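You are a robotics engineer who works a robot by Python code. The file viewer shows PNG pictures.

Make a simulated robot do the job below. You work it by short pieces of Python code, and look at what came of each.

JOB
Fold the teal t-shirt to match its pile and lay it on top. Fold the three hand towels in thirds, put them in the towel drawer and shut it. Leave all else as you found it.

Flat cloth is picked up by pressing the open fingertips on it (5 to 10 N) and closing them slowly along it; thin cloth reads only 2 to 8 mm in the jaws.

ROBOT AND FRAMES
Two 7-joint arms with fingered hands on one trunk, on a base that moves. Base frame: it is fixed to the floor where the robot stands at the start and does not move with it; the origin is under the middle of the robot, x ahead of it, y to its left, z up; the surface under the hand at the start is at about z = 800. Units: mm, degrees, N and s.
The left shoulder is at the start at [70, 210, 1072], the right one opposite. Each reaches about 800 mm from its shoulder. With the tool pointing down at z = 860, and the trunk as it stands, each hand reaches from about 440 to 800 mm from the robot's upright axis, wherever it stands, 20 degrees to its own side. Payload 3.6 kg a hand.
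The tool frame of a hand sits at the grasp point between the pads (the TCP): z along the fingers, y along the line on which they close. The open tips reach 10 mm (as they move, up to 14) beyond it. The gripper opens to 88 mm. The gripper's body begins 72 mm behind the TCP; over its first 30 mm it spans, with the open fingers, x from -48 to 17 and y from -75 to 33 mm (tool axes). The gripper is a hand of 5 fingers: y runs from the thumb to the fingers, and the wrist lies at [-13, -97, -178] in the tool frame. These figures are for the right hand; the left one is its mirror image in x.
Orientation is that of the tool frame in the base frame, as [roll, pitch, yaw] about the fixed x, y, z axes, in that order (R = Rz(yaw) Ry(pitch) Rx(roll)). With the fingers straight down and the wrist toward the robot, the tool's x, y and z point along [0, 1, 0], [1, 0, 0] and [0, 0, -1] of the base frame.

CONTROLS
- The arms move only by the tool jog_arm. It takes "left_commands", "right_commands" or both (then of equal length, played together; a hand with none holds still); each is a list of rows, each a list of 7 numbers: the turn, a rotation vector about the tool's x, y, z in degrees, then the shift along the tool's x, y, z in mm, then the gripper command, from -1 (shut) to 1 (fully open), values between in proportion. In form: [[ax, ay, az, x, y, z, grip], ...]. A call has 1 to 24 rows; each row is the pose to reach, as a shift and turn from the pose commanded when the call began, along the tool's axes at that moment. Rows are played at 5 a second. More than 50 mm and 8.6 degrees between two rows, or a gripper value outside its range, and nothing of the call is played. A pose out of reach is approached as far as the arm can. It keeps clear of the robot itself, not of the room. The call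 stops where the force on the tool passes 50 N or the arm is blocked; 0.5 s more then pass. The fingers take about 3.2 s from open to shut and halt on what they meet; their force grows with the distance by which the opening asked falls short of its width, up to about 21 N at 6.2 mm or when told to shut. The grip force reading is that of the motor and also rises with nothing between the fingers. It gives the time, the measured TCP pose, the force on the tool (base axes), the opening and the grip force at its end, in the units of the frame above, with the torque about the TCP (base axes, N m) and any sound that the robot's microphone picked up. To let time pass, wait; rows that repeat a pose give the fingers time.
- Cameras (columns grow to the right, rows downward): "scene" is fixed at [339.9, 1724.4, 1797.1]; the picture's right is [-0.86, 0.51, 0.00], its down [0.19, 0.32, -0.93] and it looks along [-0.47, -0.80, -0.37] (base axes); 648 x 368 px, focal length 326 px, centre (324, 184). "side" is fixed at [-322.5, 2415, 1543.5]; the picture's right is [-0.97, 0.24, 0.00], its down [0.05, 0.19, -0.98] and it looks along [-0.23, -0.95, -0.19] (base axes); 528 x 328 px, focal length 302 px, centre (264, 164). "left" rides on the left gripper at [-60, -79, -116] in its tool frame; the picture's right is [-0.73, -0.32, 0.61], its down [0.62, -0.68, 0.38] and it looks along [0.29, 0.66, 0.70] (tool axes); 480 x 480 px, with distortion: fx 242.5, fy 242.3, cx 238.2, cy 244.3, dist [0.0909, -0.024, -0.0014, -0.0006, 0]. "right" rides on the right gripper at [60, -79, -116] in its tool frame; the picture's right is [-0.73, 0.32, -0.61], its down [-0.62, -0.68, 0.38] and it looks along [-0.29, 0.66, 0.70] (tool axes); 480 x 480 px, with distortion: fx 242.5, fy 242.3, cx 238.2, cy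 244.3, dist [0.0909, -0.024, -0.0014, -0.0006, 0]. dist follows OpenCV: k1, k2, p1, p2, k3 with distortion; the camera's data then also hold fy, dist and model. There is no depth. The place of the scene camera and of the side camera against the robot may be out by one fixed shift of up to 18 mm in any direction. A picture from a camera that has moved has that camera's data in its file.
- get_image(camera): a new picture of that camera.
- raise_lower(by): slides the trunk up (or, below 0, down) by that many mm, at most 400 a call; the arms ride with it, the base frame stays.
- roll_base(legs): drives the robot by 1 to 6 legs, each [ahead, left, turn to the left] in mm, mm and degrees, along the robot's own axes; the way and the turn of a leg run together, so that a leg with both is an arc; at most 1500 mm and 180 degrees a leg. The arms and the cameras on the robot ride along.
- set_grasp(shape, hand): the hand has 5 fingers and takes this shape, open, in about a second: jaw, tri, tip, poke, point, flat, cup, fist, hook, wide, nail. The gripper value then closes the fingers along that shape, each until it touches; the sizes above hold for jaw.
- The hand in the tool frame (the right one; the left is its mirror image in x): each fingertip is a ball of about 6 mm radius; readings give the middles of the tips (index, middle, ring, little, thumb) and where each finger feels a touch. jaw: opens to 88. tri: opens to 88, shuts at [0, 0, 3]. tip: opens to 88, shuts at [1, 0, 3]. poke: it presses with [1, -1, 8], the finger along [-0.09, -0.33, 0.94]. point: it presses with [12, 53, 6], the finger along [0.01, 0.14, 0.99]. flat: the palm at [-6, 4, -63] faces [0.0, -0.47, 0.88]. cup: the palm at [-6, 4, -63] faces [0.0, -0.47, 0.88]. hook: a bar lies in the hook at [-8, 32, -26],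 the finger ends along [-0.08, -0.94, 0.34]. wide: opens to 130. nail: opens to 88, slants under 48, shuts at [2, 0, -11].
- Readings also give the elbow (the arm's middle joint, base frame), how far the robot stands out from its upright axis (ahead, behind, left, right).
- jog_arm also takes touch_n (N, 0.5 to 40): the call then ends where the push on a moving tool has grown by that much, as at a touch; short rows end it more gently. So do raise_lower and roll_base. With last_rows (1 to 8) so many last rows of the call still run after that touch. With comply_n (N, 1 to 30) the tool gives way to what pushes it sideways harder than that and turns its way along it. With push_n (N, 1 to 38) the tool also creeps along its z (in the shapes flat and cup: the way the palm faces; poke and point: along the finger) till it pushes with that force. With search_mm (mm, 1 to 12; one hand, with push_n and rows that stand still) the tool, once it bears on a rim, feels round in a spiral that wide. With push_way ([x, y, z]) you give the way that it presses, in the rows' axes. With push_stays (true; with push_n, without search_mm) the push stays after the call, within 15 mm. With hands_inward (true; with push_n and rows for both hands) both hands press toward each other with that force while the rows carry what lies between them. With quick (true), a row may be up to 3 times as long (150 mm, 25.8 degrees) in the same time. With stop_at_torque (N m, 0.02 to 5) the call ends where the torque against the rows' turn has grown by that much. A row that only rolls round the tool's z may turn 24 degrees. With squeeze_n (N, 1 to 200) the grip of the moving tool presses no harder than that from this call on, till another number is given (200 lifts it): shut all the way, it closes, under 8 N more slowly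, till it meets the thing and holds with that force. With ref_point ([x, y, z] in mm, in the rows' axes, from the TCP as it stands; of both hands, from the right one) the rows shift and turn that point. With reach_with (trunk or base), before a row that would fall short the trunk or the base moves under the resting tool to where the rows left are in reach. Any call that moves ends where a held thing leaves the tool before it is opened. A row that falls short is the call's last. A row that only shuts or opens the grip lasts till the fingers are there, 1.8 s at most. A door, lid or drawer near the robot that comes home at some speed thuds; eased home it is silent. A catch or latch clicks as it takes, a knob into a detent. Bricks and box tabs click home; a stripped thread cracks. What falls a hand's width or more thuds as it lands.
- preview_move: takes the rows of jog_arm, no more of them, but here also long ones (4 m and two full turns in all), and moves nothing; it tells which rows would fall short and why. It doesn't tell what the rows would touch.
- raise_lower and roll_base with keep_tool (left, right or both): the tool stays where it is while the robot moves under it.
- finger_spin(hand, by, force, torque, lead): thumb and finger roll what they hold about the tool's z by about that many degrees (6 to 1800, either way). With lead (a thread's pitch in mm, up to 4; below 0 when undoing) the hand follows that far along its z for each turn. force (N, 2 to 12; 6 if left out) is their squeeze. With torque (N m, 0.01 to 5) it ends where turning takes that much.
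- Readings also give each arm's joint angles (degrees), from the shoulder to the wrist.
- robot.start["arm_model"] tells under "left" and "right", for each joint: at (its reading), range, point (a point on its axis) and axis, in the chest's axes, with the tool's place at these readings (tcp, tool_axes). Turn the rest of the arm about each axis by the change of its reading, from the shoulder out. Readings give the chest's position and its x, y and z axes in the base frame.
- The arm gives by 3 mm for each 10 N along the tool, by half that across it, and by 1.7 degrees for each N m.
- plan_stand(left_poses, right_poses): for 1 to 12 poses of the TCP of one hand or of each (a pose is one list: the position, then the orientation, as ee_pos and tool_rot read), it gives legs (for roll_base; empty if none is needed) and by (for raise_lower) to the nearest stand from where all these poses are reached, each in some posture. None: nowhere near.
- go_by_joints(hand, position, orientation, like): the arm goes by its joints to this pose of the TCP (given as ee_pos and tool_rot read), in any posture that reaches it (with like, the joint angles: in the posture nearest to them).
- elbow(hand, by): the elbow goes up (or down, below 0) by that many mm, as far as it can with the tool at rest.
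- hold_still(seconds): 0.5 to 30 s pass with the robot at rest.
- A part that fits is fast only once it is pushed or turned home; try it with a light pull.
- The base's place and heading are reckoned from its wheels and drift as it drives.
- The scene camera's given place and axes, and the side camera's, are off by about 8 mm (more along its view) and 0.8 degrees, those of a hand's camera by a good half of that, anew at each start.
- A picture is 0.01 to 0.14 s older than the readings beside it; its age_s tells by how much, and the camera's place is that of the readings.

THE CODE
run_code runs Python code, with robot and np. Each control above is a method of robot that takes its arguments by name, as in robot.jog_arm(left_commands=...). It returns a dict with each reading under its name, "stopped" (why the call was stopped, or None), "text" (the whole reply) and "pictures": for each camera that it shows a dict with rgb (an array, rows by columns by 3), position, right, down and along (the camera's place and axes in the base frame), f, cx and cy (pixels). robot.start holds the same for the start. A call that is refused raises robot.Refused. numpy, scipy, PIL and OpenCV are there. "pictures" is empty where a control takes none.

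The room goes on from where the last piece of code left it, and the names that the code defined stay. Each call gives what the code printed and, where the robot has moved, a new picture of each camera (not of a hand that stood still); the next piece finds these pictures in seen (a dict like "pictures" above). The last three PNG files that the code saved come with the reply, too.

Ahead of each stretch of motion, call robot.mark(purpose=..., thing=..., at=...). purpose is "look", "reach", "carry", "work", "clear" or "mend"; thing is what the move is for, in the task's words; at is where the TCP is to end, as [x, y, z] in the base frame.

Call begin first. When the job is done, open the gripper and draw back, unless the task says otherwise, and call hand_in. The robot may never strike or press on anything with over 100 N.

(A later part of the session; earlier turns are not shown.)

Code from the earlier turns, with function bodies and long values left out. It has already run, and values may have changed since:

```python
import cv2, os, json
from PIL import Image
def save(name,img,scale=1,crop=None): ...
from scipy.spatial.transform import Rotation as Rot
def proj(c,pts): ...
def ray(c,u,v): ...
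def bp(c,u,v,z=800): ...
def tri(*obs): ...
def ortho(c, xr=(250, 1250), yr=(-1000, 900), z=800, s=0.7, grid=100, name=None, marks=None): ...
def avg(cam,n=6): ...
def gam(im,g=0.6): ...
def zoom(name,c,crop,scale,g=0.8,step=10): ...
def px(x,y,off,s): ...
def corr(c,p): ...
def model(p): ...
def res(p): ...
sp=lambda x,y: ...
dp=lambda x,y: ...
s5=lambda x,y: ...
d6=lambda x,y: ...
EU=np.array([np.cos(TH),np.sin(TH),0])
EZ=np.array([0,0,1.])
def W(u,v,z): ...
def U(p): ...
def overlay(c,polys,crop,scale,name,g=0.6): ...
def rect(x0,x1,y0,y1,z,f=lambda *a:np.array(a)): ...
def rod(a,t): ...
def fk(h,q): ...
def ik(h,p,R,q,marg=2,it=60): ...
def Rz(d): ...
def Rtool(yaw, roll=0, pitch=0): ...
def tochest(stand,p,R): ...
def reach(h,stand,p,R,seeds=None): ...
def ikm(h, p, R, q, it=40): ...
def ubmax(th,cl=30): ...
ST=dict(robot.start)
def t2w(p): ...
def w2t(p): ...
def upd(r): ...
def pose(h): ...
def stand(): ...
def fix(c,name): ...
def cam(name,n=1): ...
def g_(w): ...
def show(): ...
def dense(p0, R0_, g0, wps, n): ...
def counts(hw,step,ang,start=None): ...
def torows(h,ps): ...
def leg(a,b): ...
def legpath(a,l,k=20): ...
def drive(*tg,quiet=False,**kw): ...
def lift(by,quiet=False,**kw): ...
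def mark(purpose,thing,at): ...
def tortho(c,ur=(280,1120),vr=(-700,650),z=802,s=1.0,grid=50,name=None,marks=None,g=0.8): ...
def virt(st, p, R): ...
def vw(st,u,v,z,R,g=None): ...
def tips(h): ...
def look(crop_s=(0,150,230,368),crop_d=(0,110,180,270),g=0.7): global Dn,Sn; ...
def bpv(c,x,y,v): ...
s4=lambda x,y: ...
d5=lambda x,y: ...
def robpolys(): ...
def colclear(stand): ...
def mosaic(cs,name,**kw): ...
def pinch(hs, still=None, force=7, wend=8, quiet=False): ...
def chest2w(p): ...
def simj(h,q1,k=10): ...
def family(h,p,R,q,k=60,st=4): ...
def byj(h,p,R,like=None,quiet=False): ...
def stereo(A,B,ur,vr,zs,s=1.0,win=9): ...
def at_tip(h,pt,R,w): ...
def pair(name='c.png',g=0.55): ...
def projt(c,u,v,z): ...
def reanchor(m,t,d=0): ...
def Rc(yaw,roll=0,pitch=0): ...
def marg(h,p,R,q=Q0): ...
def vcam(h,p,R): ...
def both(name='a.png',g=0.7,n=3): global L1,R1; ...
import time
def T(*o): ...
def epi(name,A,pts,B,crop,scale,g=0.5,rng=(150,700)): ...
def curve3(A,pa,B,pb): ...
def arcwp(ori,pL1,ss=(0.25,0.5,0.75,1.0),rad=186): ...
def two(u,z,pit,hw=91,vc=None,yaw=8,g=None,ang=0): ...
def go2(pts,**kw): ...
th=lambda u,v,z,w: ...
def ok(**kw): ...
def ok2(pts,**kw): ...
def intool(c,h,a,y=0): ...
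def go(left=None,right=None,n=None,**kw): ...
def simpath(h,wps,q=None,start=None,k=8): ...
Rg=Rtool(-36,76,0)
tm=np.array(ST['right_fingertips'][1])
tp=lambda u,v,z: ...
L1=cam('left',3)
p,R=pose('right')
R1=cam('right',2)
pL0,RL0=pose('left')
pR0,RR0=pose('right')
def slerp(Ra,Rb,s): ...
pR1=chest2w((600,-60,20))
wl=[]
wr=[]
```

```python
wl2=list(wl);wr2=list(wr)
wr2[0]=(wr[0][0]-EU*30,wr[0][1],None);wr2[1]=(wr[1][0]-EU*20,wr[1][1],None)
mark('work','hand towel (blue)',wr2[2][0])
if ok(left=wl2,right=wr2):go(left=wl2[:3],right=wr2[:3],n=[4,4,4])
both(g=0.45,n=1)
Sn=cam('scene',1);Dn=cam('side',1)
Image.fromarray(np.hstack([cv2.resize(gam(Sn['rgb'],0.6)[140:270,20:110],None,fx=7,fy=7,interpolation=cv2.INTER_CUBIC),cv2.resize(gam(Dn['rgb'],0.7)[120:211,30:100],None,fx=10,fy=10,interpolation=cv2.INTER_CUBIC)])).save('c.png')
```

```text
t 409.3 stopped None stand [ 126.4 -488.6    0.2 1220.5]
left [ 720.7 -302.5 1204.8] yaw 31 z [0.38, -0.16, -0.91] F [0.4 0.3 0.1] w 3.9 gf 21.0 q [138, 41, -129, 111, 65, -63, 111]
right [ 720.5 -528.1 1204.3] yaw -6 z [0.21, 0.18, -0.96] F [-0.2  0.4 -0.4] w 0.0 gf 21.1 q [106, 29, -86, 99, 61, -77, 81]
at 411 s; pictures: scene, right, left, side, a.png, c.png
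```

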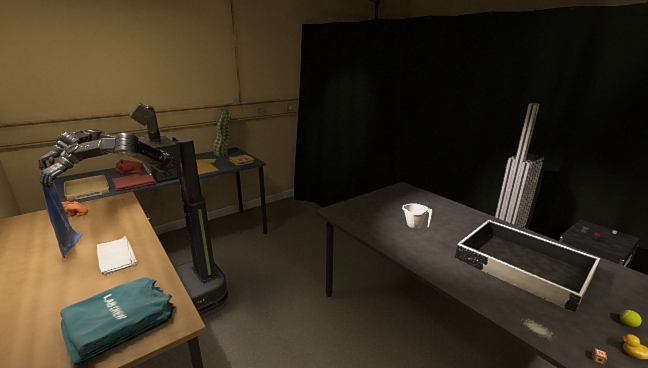

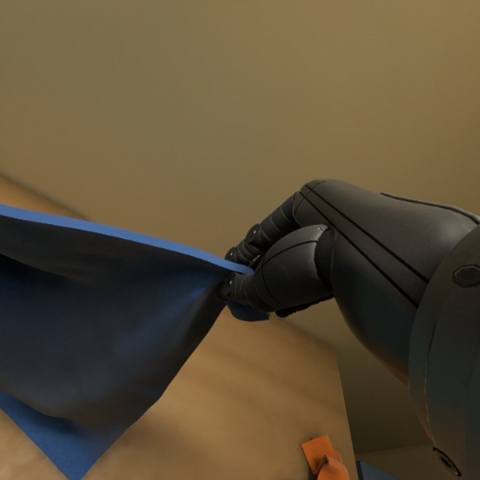

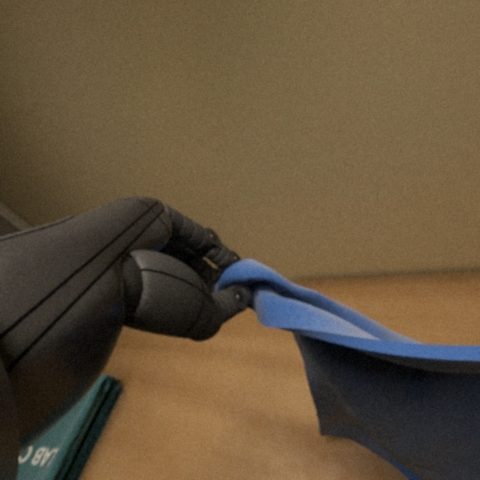

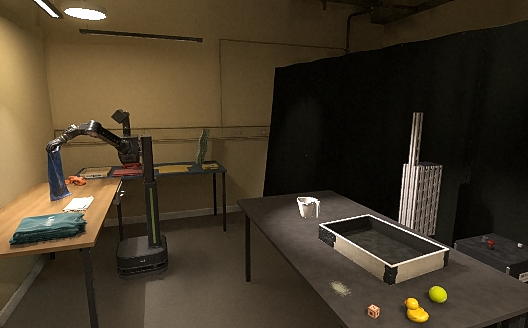

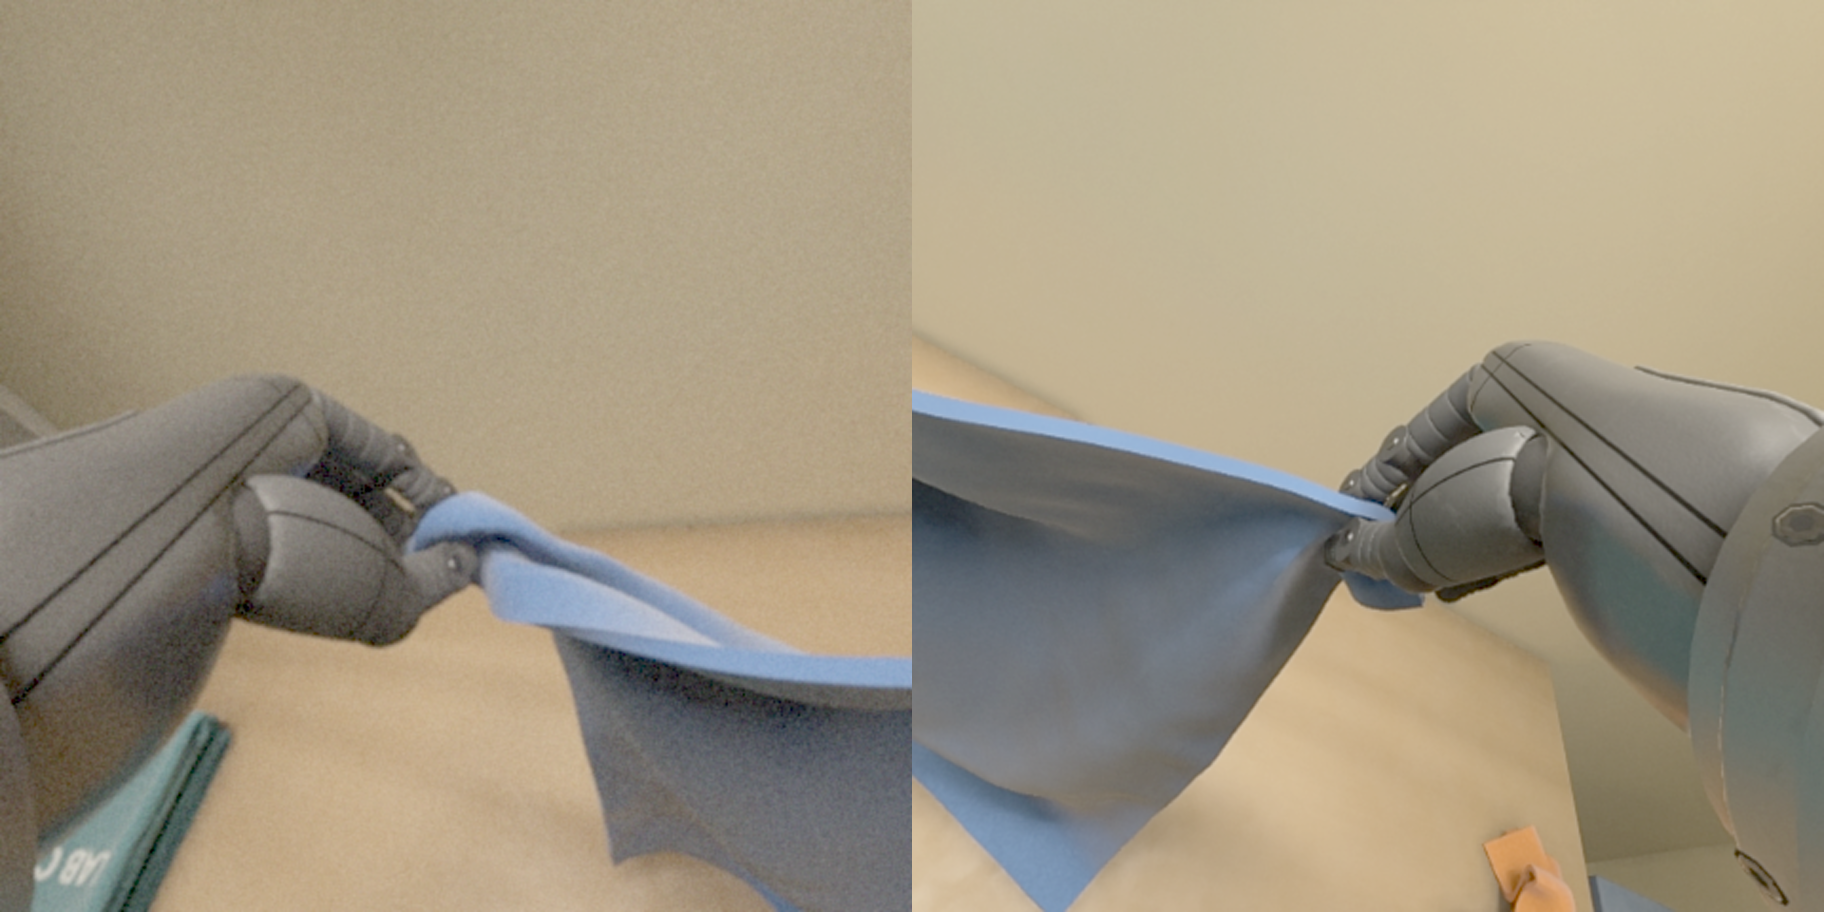

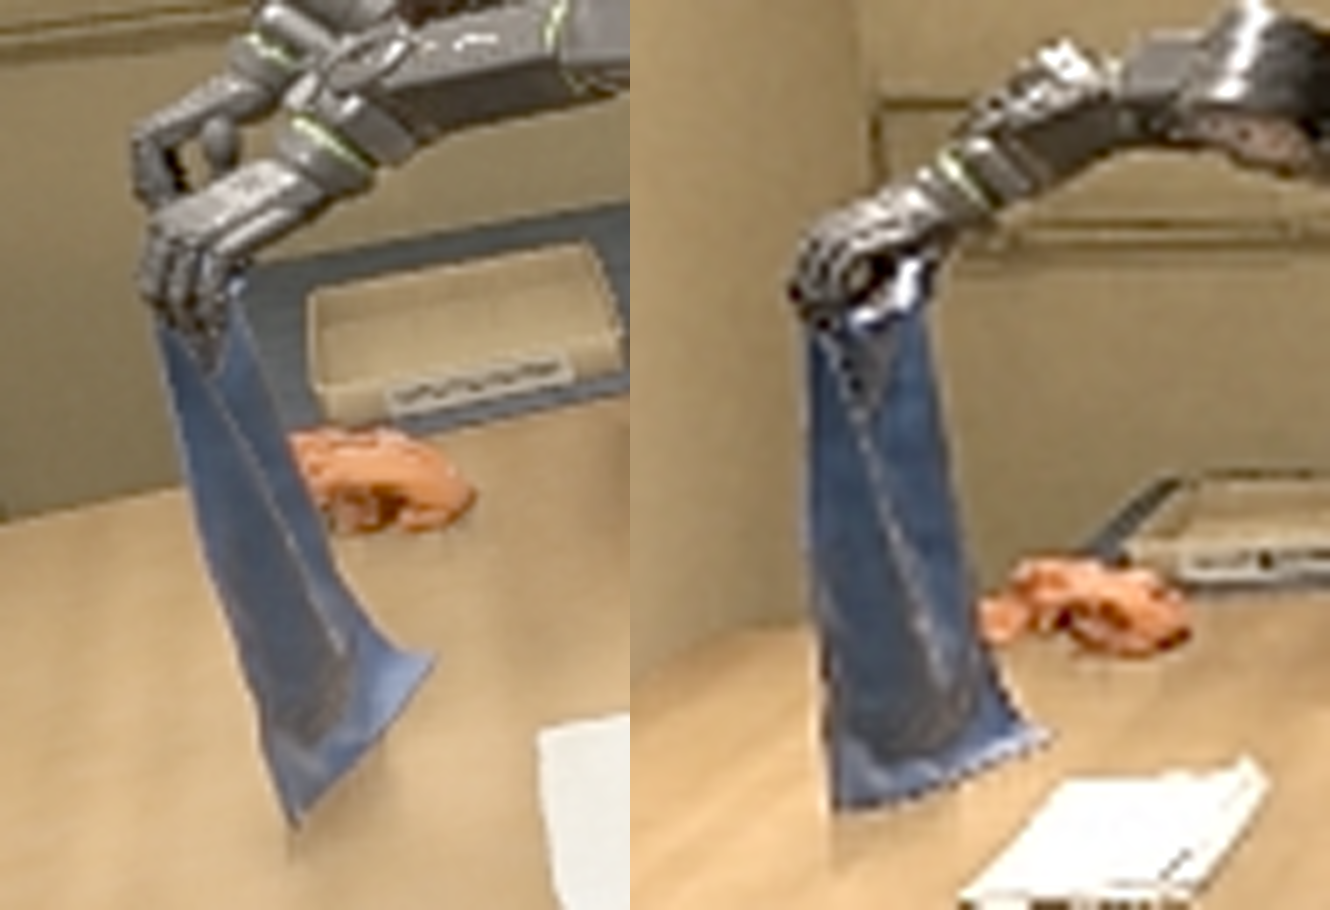

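```python
RLa=pose('left')[1];RLb=Rtool(30,-76,0);RR1=Rtool(0,0,-12);wl=[];wr=[]
for ph,sl in((120,0.4),(145,0.75),(162,1)):
    a=np.radians(ph);wr.append((pR1,RR1,None));wl.append((pR1+W(-12*sl,228*np.sin(a),228*np.cos(a)),slerp(RLa,RLb,sl),None))
pe=wl[-1][0]
wl+=[(pe-RLb[:,2]*5,None,g_(30)),(pe-RLb[:,2]*65-EZ*10,None,g_(46))];wr+=[(None,None,None)]*2
mark('mend','hand towel (blue)',wl[-1][0])
if ok(left=wl,right=wr):go(left=wl,right=wr,n=[4,4,3,5,3]);time.sleep(1.5)
both(g=0.45,n=2)
Sn=cam('scene',2);Dn=cam('side',2)
Image.fromarray(np.hstack([cv2.resize(gam(Sn['rgb'],0.6)[140:270,20:110],None,fx=7,fy=7,interpolation=cv2.INTER_CUBIC),cv2.resize(gam(Dn['rgb'],0.7)[120:211,30:100],None,fx=10,fy=10,interpolation=cv2.INTER_CUBIC)])).save('c.png')
```

```text
t 417.0 stopped None stand [ 126.4 -488.6    0.2 1220.8]
left [ 682.8 -422.5 1029.6] yaw 30 z [0.48, -0.84, -0.24] F [0.7 0.5 0.9] w 44.4 gf 0.0 q [42, 48, -64, 119, -13, -43, 154]
right [ 725.9 -547.  1241.6] yaw -0 z [0.21, -0.0, -0.98] F [-0.3 -0.1 -1. ] w 0.0 gf 20.6 q [118, 27, -95, 93, 69, -77, 70]
at 420 s; pictures: scene, right, left, side, a.png, c.png
```

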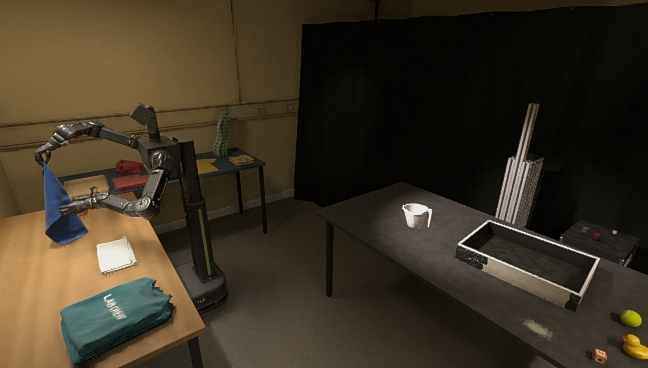

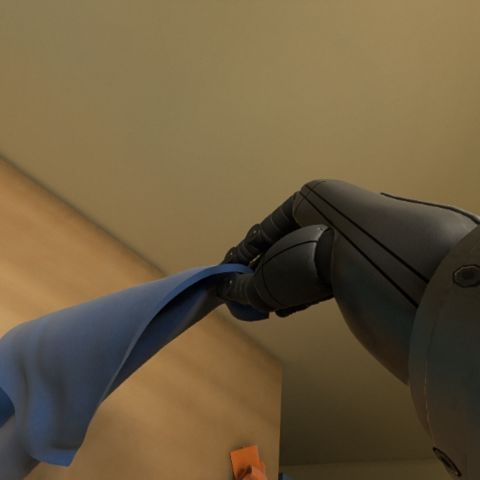

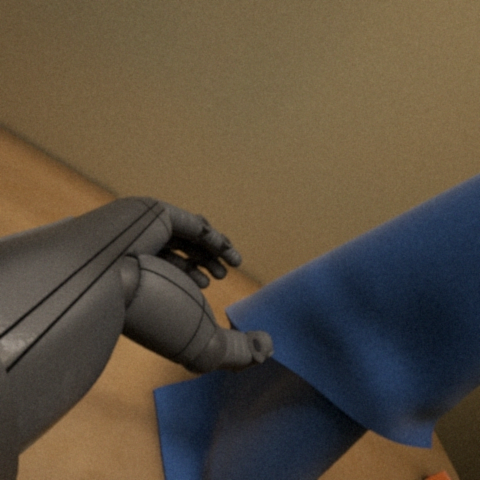

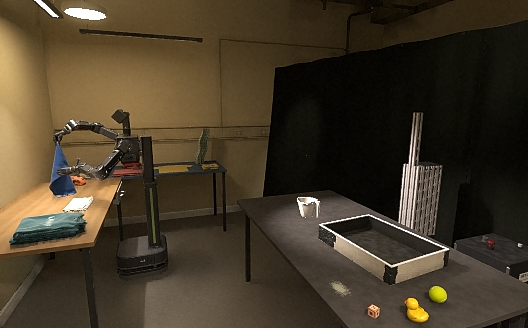

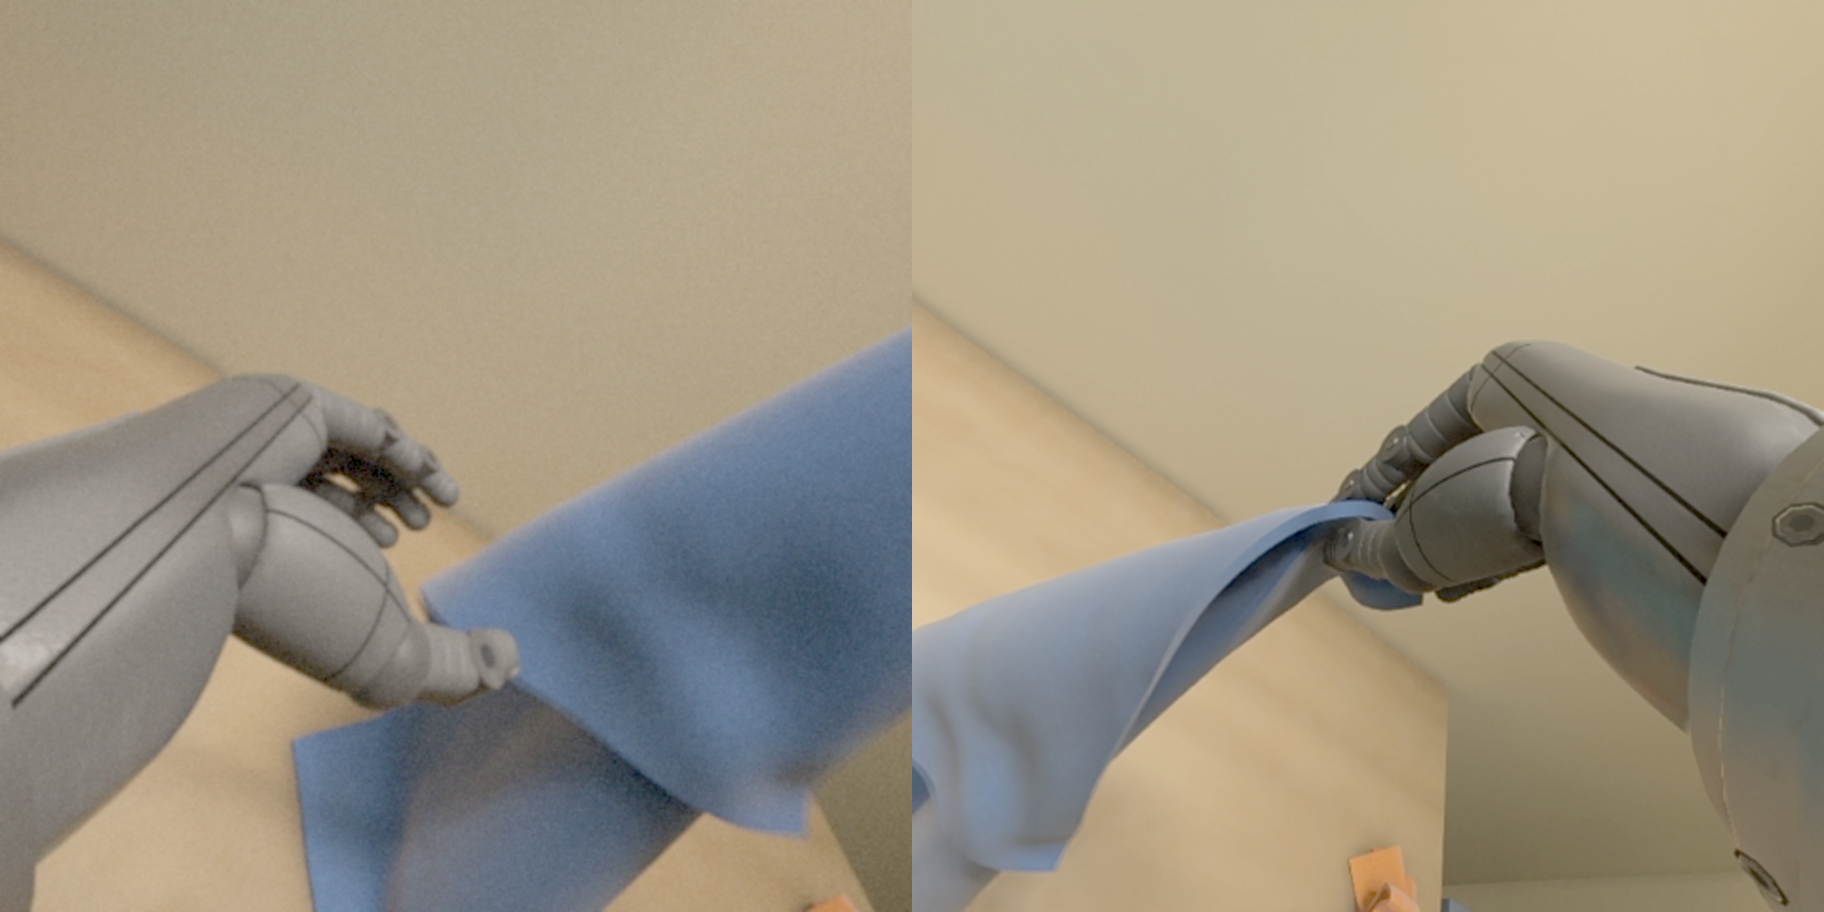

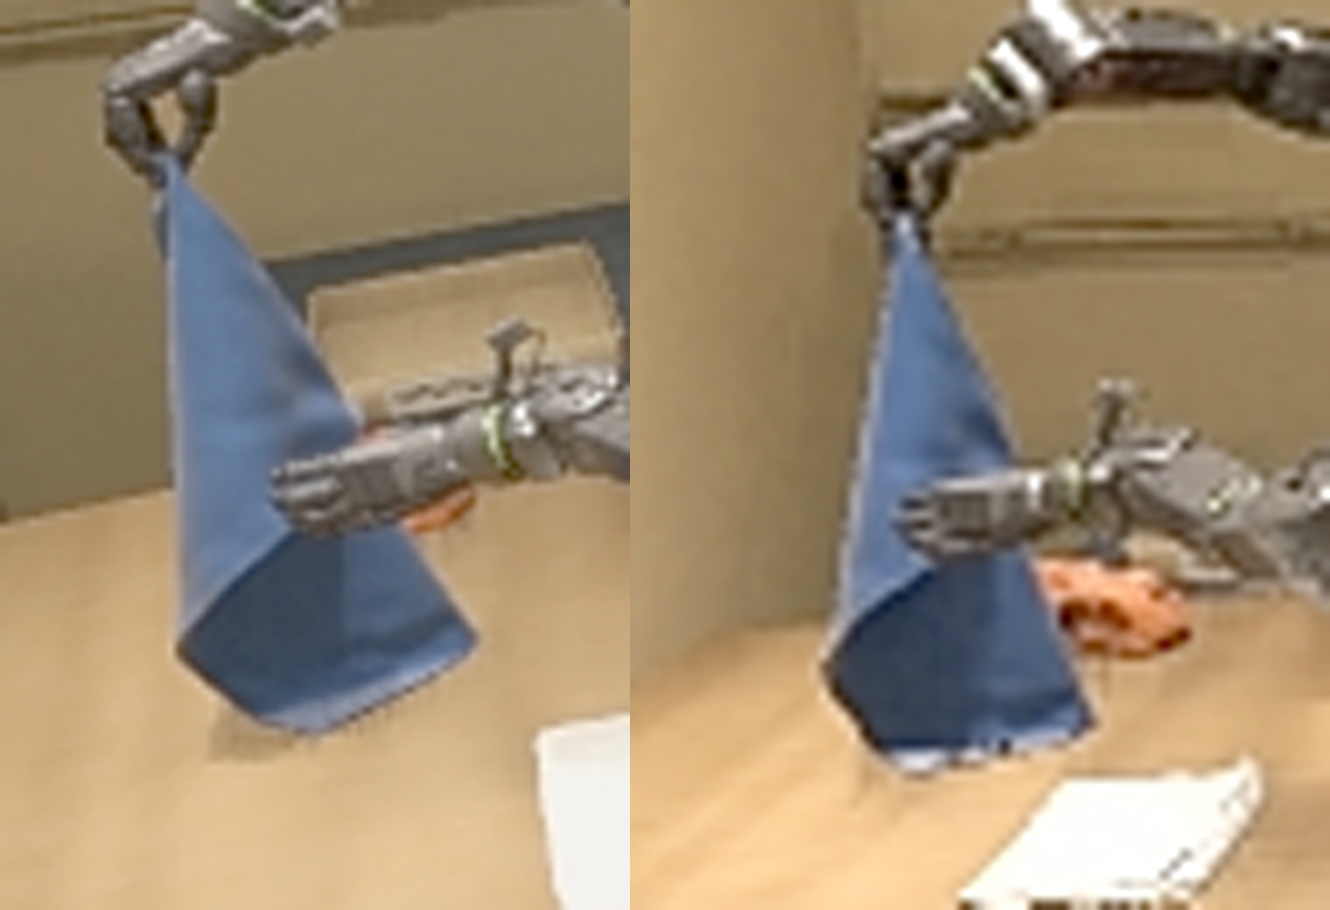

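```python
L1=cam('left',6);R1=cam('right',4)
zoom('a.png',R1,(0,250,260,480),5,0.45);zoom('b.png',L1,(200,200,480,480),4,0.45)
print('A',T((L1,424,440),(R1,73,457)))
print('bottom');curve3(L1,[(400,437),(375,429),(345,412),(310,384),(275,360)],R1,[(73,457),(45,455),(25,450),(12,425),(0,400)])
print('edge');curve3(L1,[(426,420),(450,400),(478,378)],R1,[(73,457),(85,435),(100,405),(125,365),(140,335),(165,300)])
```

```text
A (array([ 665.1, -571.2, 1021.5]), array([2.2, 2.2]))
bottom
(400, 437) [ 70. 457.] [ 669. -571. 1007.] 0.0
(375, 429) [ 38. 453.] [ 664. -545. 1008.] 0.0
(345, 412) [ 20. 440.] [ 668. -527. 1003.] 0.0
(310, 384) [  7. 415.] [ 680. -506.  997.] 0.1
(275, 360) [  0. 400.] [ 694. -490.  982.] 4.7
edge
(426, 420) [ 76. 451.] [ 670. -568. 1031.] 0.1
(450, 400) [ 80. 444.] [ 671. -562. 1052.] 0.1
(478, 378) [ 85. 435.] [ 672. -557. 1074.] 0.0
at 420 s; pictures: a.png, b.png
```

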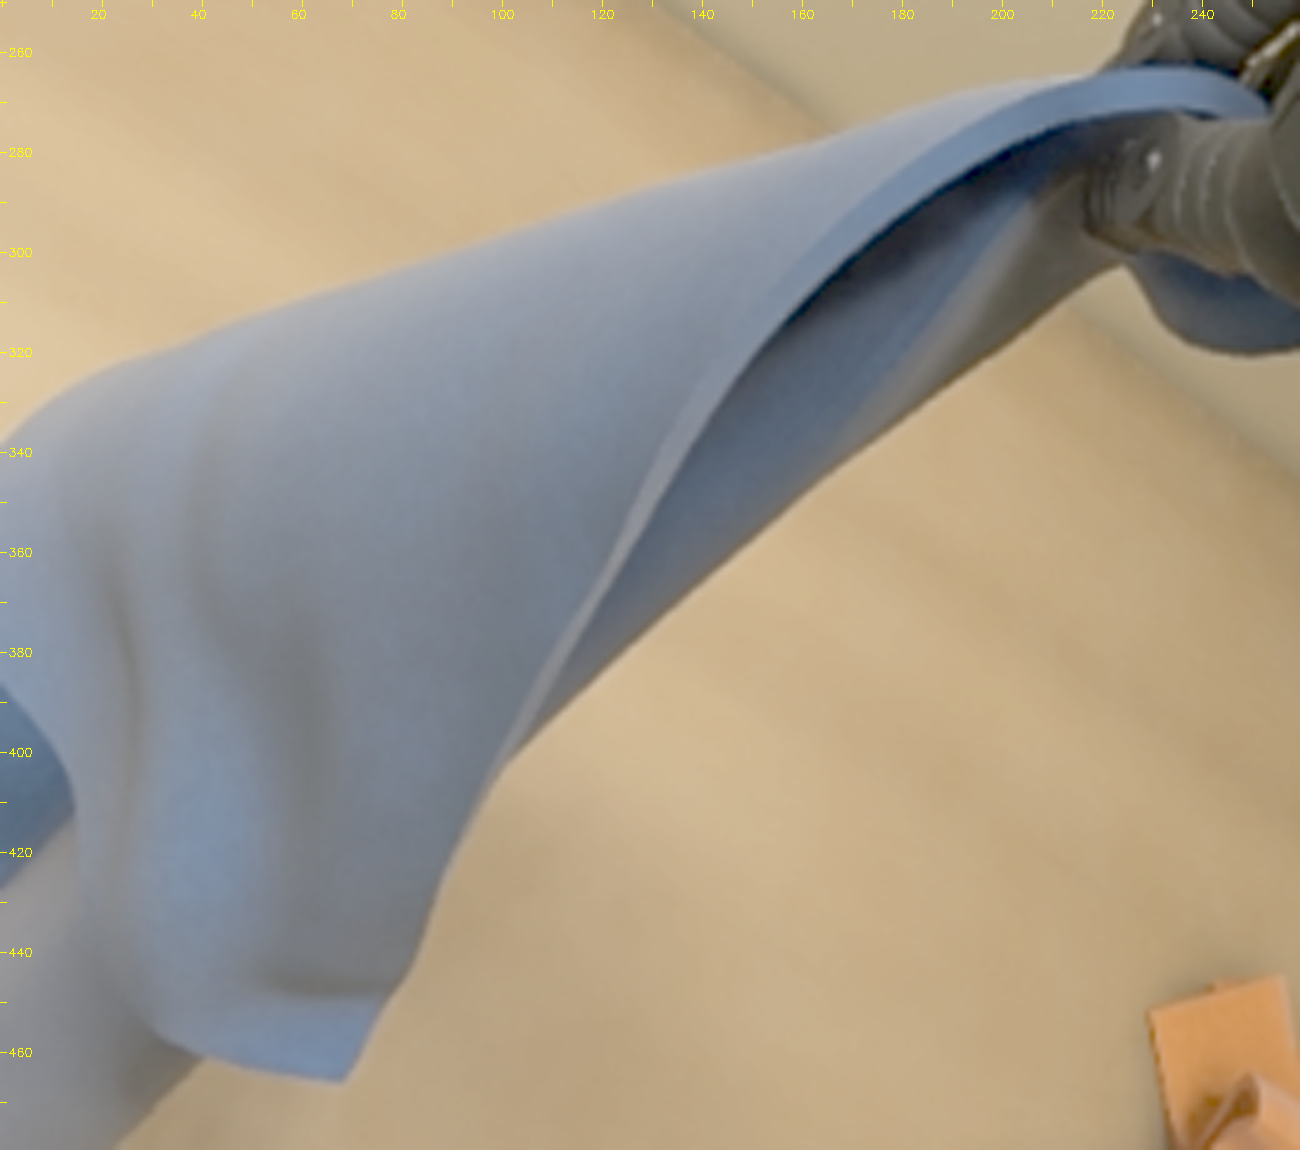

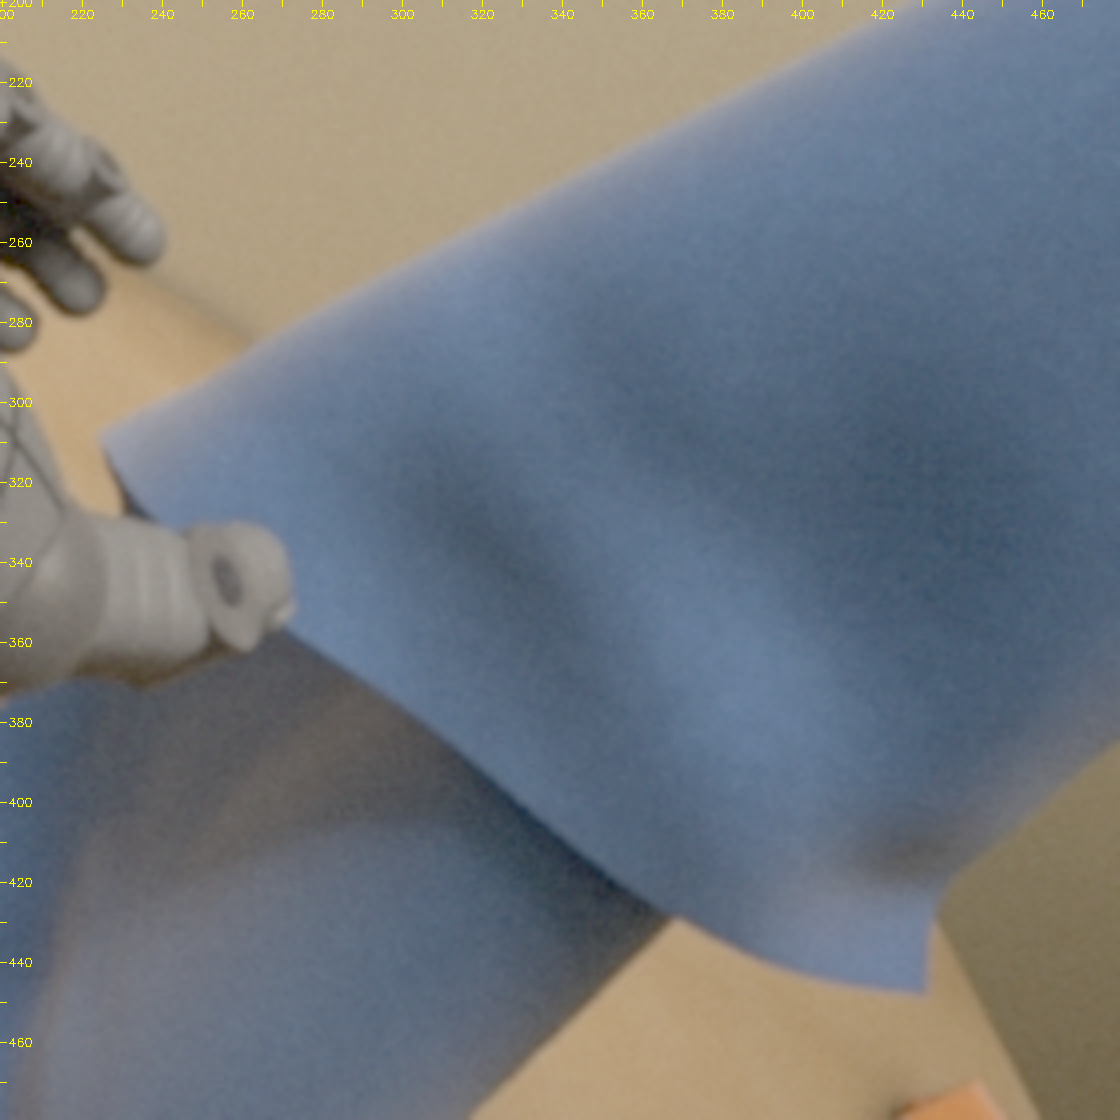

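```python
qR=ST['right_joint angles'];qL=ST['left_joint angles']
for y in(-120,-60,0):
    for x in(540,620):
        print('R',x,y,[(yaw,pit,int(marg('left',(x,-y,20),Rc(-yaw,0,pit),qR)[0])) for yaw in(-35,-45,-55,-65) for pit in(-15,-35)])
for y in(-80,-20,40):
    for x in(500,580):
        print('L',x,y,[(yaw,ro,int(marg('left',(x,y,-175),Rc(yaw,ro,0),qL)[0])) for yaw in(55,65,75,85) for ro in(-76,-100)])
```

```text
R 540 -120 [(-35, -15, 9), (-35, -35, 6), (-45, -15, 6), (-45, -35, 2), (-55, -15, 2), (-55, -35, -7), (-65, -15, -14), (-65, -35, -36)]
R 620 -120 [(-35, -15, 9), (-35, -35, 6), (-45, -15, 5), (-45, -35, 2), (-55, -15, 0), (-55, -35, -17), (-65, -15, -25), (-65, -35, -46)]
R 540 -60 [(-35, -15, 10), (-35, -35, 7), (-45, -15, 6), (-45, -35, 3), (-55, -15, 1), (-55, -35, -11), (-65, -15, -19), (-65, -35, -38)]
R 620 -60 [(-35, -15, 9), (-35, -35, 6), (-45, -15, 3), (-45, -35, 1), (-55, -15, -9), (-55, -35, -23), (-65, -15, -34), (-65, -35, -75)]
R 540 0 [(-35, -15, 9), (-35, -35, 5), (-45, -15, 3), (-45, -35, -5), (-55, -15, -6), (-55, -35, -31), (-65, -15, -30), (-65, -35, -56)]
R 620 0 [(-35, -15, 6), (-35, -35, 4), (-45, -15, 0), (-45, -35, -6), (-55, -15, -30), (-55, -35, -34), (-65, -15, -54), (-65, -35, -64)]
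L 500 -80 [(55, -76, 12), (55, -100, 7), (65, -76, 6), (65, -100, 4), (75, -76, 0), (75, -100, 2), (85, -76, -26), (85, -100, -6)]
L 580 -80 [(55, -76, 14), (55, -100, 3), (65, -76, 7), (65, -100, 0), (75, -76, 1), (75, -100, -8), (85, -76, -23), (85, -100, -16)]
L 500 -20 [(55, -76, 17), (55, -100, 12), (65, -76, 11), (65, -100, 7), (75, -76, 5), (75, -100, 5), (85, -76, -2), (85, -100, 3)]
L 580 -20 [(55, -76, 18), (55, -100, 10), (65, -76, 12), (65, -100, 4), (75, -76, 6), (75, -100, 0), (85, -76, 0), (85, -100, -4)]
L 500 40 [(55, -76, 15), (55, -100, 18), (65, -76, 16), (65, -100, 10), (75, -76, 10), (75, -100, 7), (85, -76, 4), (85, -100, 6)]
L 580 40 [(55, -76, 22), (55, -100, 17), (65, -76, 17), (65, -100, 9), (75, -76, 11), (75, -100, 4), (85, -76, 5), (85, -100, 1)]
at 420 s; pictures: none, as the robot has not moved
```

```python
pR2=chest2w((600,-30,20));RL=Rtool(68,-76,0)
Ap=pR2+W(-65,24,-216);pg=Ap+RL[:,2]*22+RL[:,1]*25-RL[:,0]*15;pre=pg-RL[:,2]*75
wl=[(pre,RL,g_(84))];wr=[(pR2,Rtool(-40,0,-10),None)]
mark('mend','hand towel (blue)',pg)
if ok(left=wl+[(pg,None,None)],right=wr+[(None,None,None)]):go(left=wl,right=wr,n=[9]);time.sleep(1.5)
both(g=0.45,n=3)
Sn=cam('scene',2);Dn=cam('side',2)
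Image.fromarray(np.hstack([cv2.resize(gam(Sn['rgb'],0.6)[140:270,20:110],None,fx=7,fy=7,interpolation=cv2.INTER_CUBIC),cv2.resize(gam(Dn['rgb'],0.7)[120:211,30:100],None,fx=10,fy=10,interpolation=cv2.INTER_CUBIC)])).save('c.png')
```

```text
t 422.3 stopped None stand [ 126.4 -488.6    0.2 1221.3]
left [ 626.1 -451.5 1052.4] yaw 68 z [0.9, -0.36, -0.24] F [2.9 1.4 0.7] w 79.8 gf 0.0 q [10, 2, -46, 124, -56, -81, 129]
right [ 726.5 -517.4 1240.2] yaw -40 z [0.13, -0.11, -0.98] F [-0.  -0.4 -0.6] w 0.0 gf 21.7 q [138, -5, -131, 70, 103, -81, 98]
at 423 s; pictures: scene, right, left, side, a.png, c.png
```

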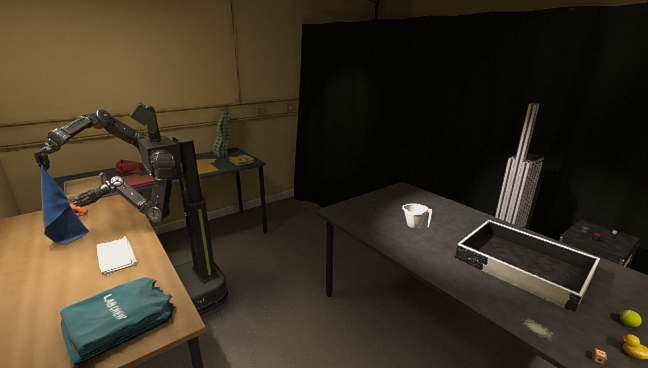

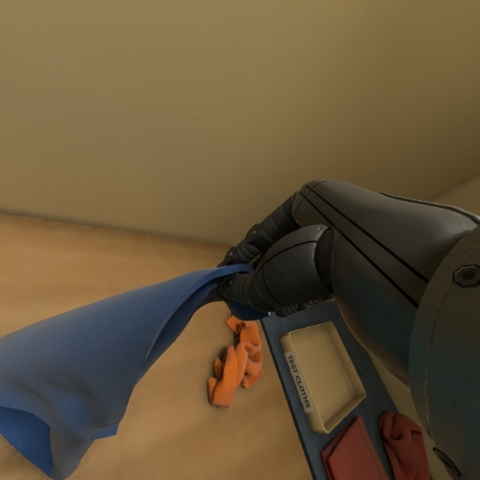

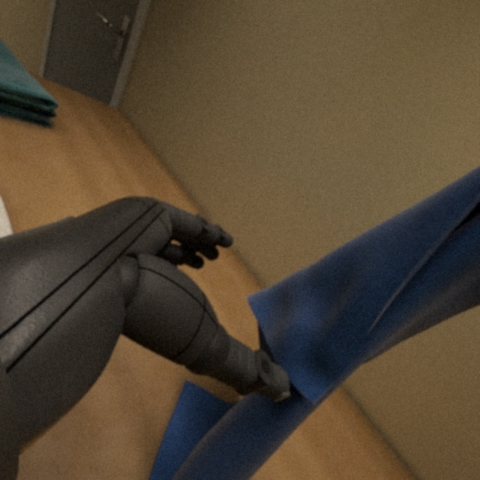

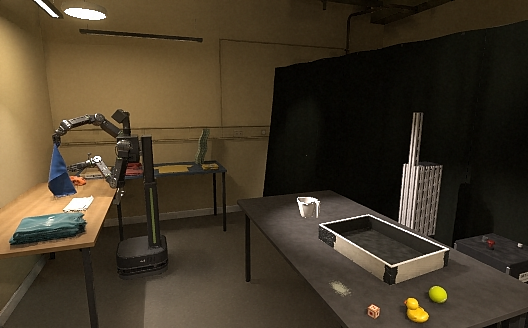

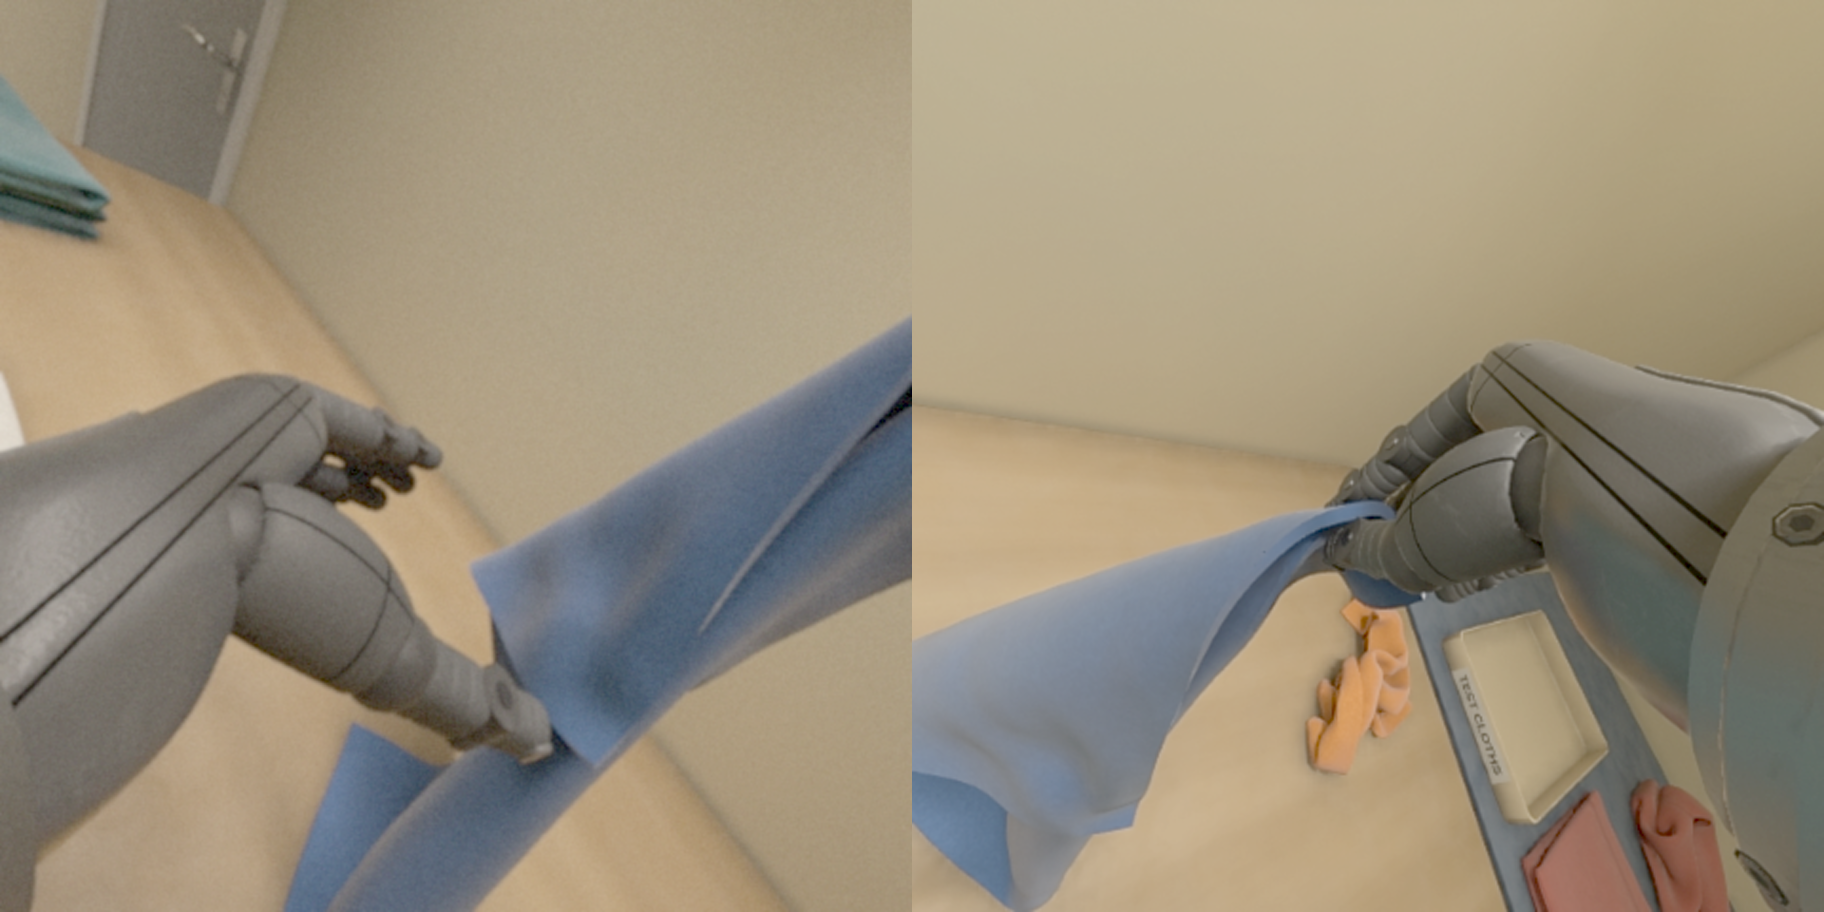

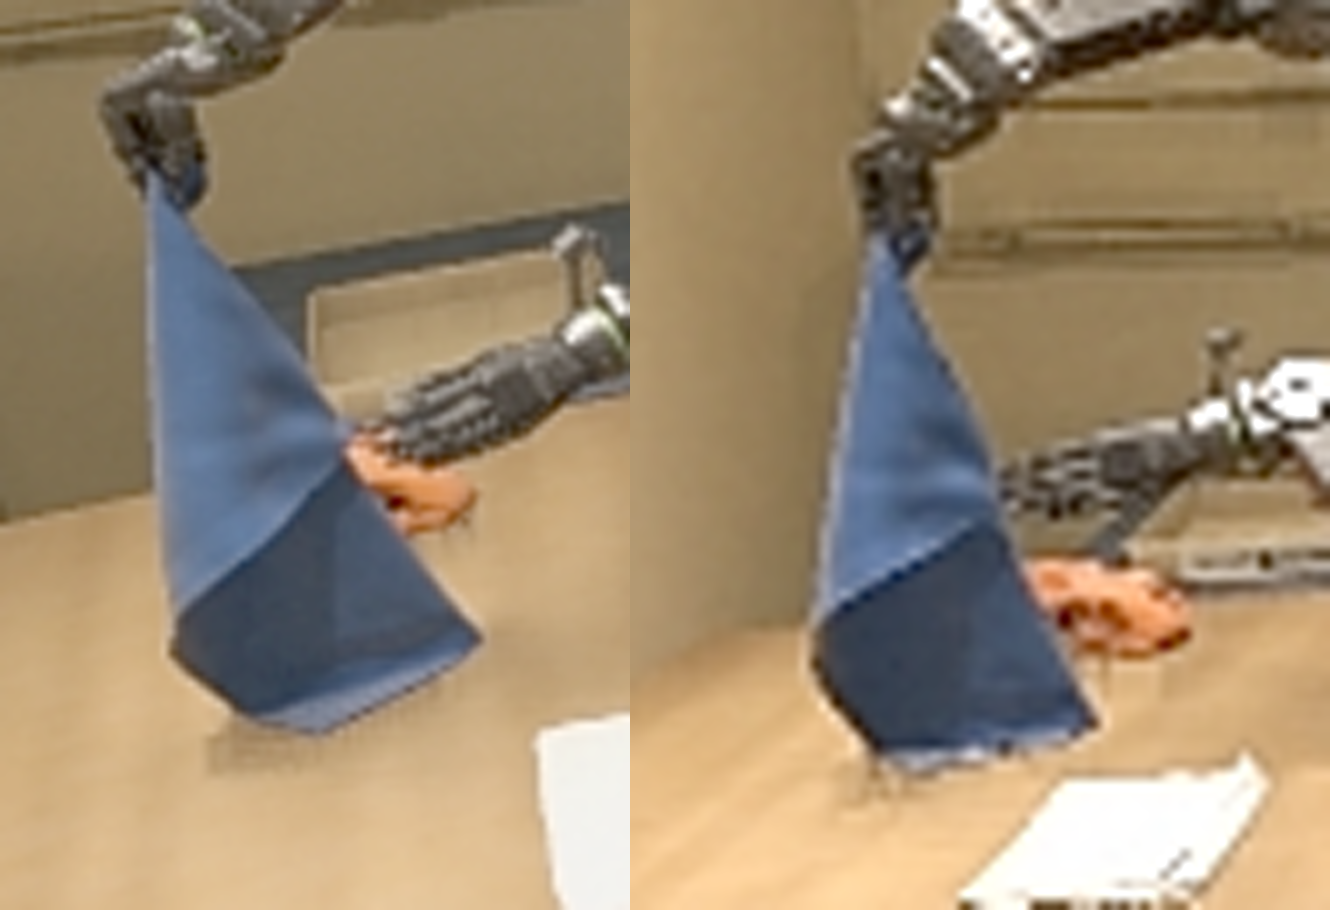

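```python
L1=cam('left',8);R1=cam('right',4)
zoom('a.png',R1,(0,250,260,480),5,0.45);zoom('b.png',L1,(220,220,480,460),5,0.45)
print('A',T((L1,314,403),(R1,116,435)))
print('bottom');curve3(L1,[(305,398),(295,388),(275,360),(260,330)],R1,[(116,435),(95,438),(75,437),(55,432),(30,415),(0,407)])
print('edge');curve3(L1,[(330,385),(350,358),(372,330),(400,290),(440,245)],R1,[(116,435),(120,420),(132,388),(147,355),(165,320),(185,295),(210,275)])
print([U(t).round() for t in tips('left')])
```

```text
A (array([ 660.6, -526. , 1024.7]), array([0.4, 0.4]))
bottom
(305, 398) [109. 436.] [ 662. -521. 1020.] 0.1
(295, 388) [ 99. 437.] [ 664. -514. 1016.] 0.0
(275, 360) [ 70. 436.] [ 675. -494. 1007.] 0.0
(260, 330) [ 31. 416.] [ 703. -468.  991.] 0.1
edge
(330, 385) [118. 426.] [ 667. -524. 1038.] 0.0
(350, 358) [121. 417.] [ 674. -519. 1058.] 0.0
(372, 330) [125. 408.] [ 681. -514. 1079.] 0.1
(400, 290) [128. 399.] [ 686. -506. 1108.] 0.0
(440, 245) [136. 378.] [ 697. -500. 1139.] 0.0
[array([ 648., -409., 1058.]), array([ 644., -407., 1042.]), array([ 639., -405., 1031.]), array([ 621., -400., 1021.]), array([ 610., -497., 1052.])]
at 423 s; pictures: a.png, b.png
```

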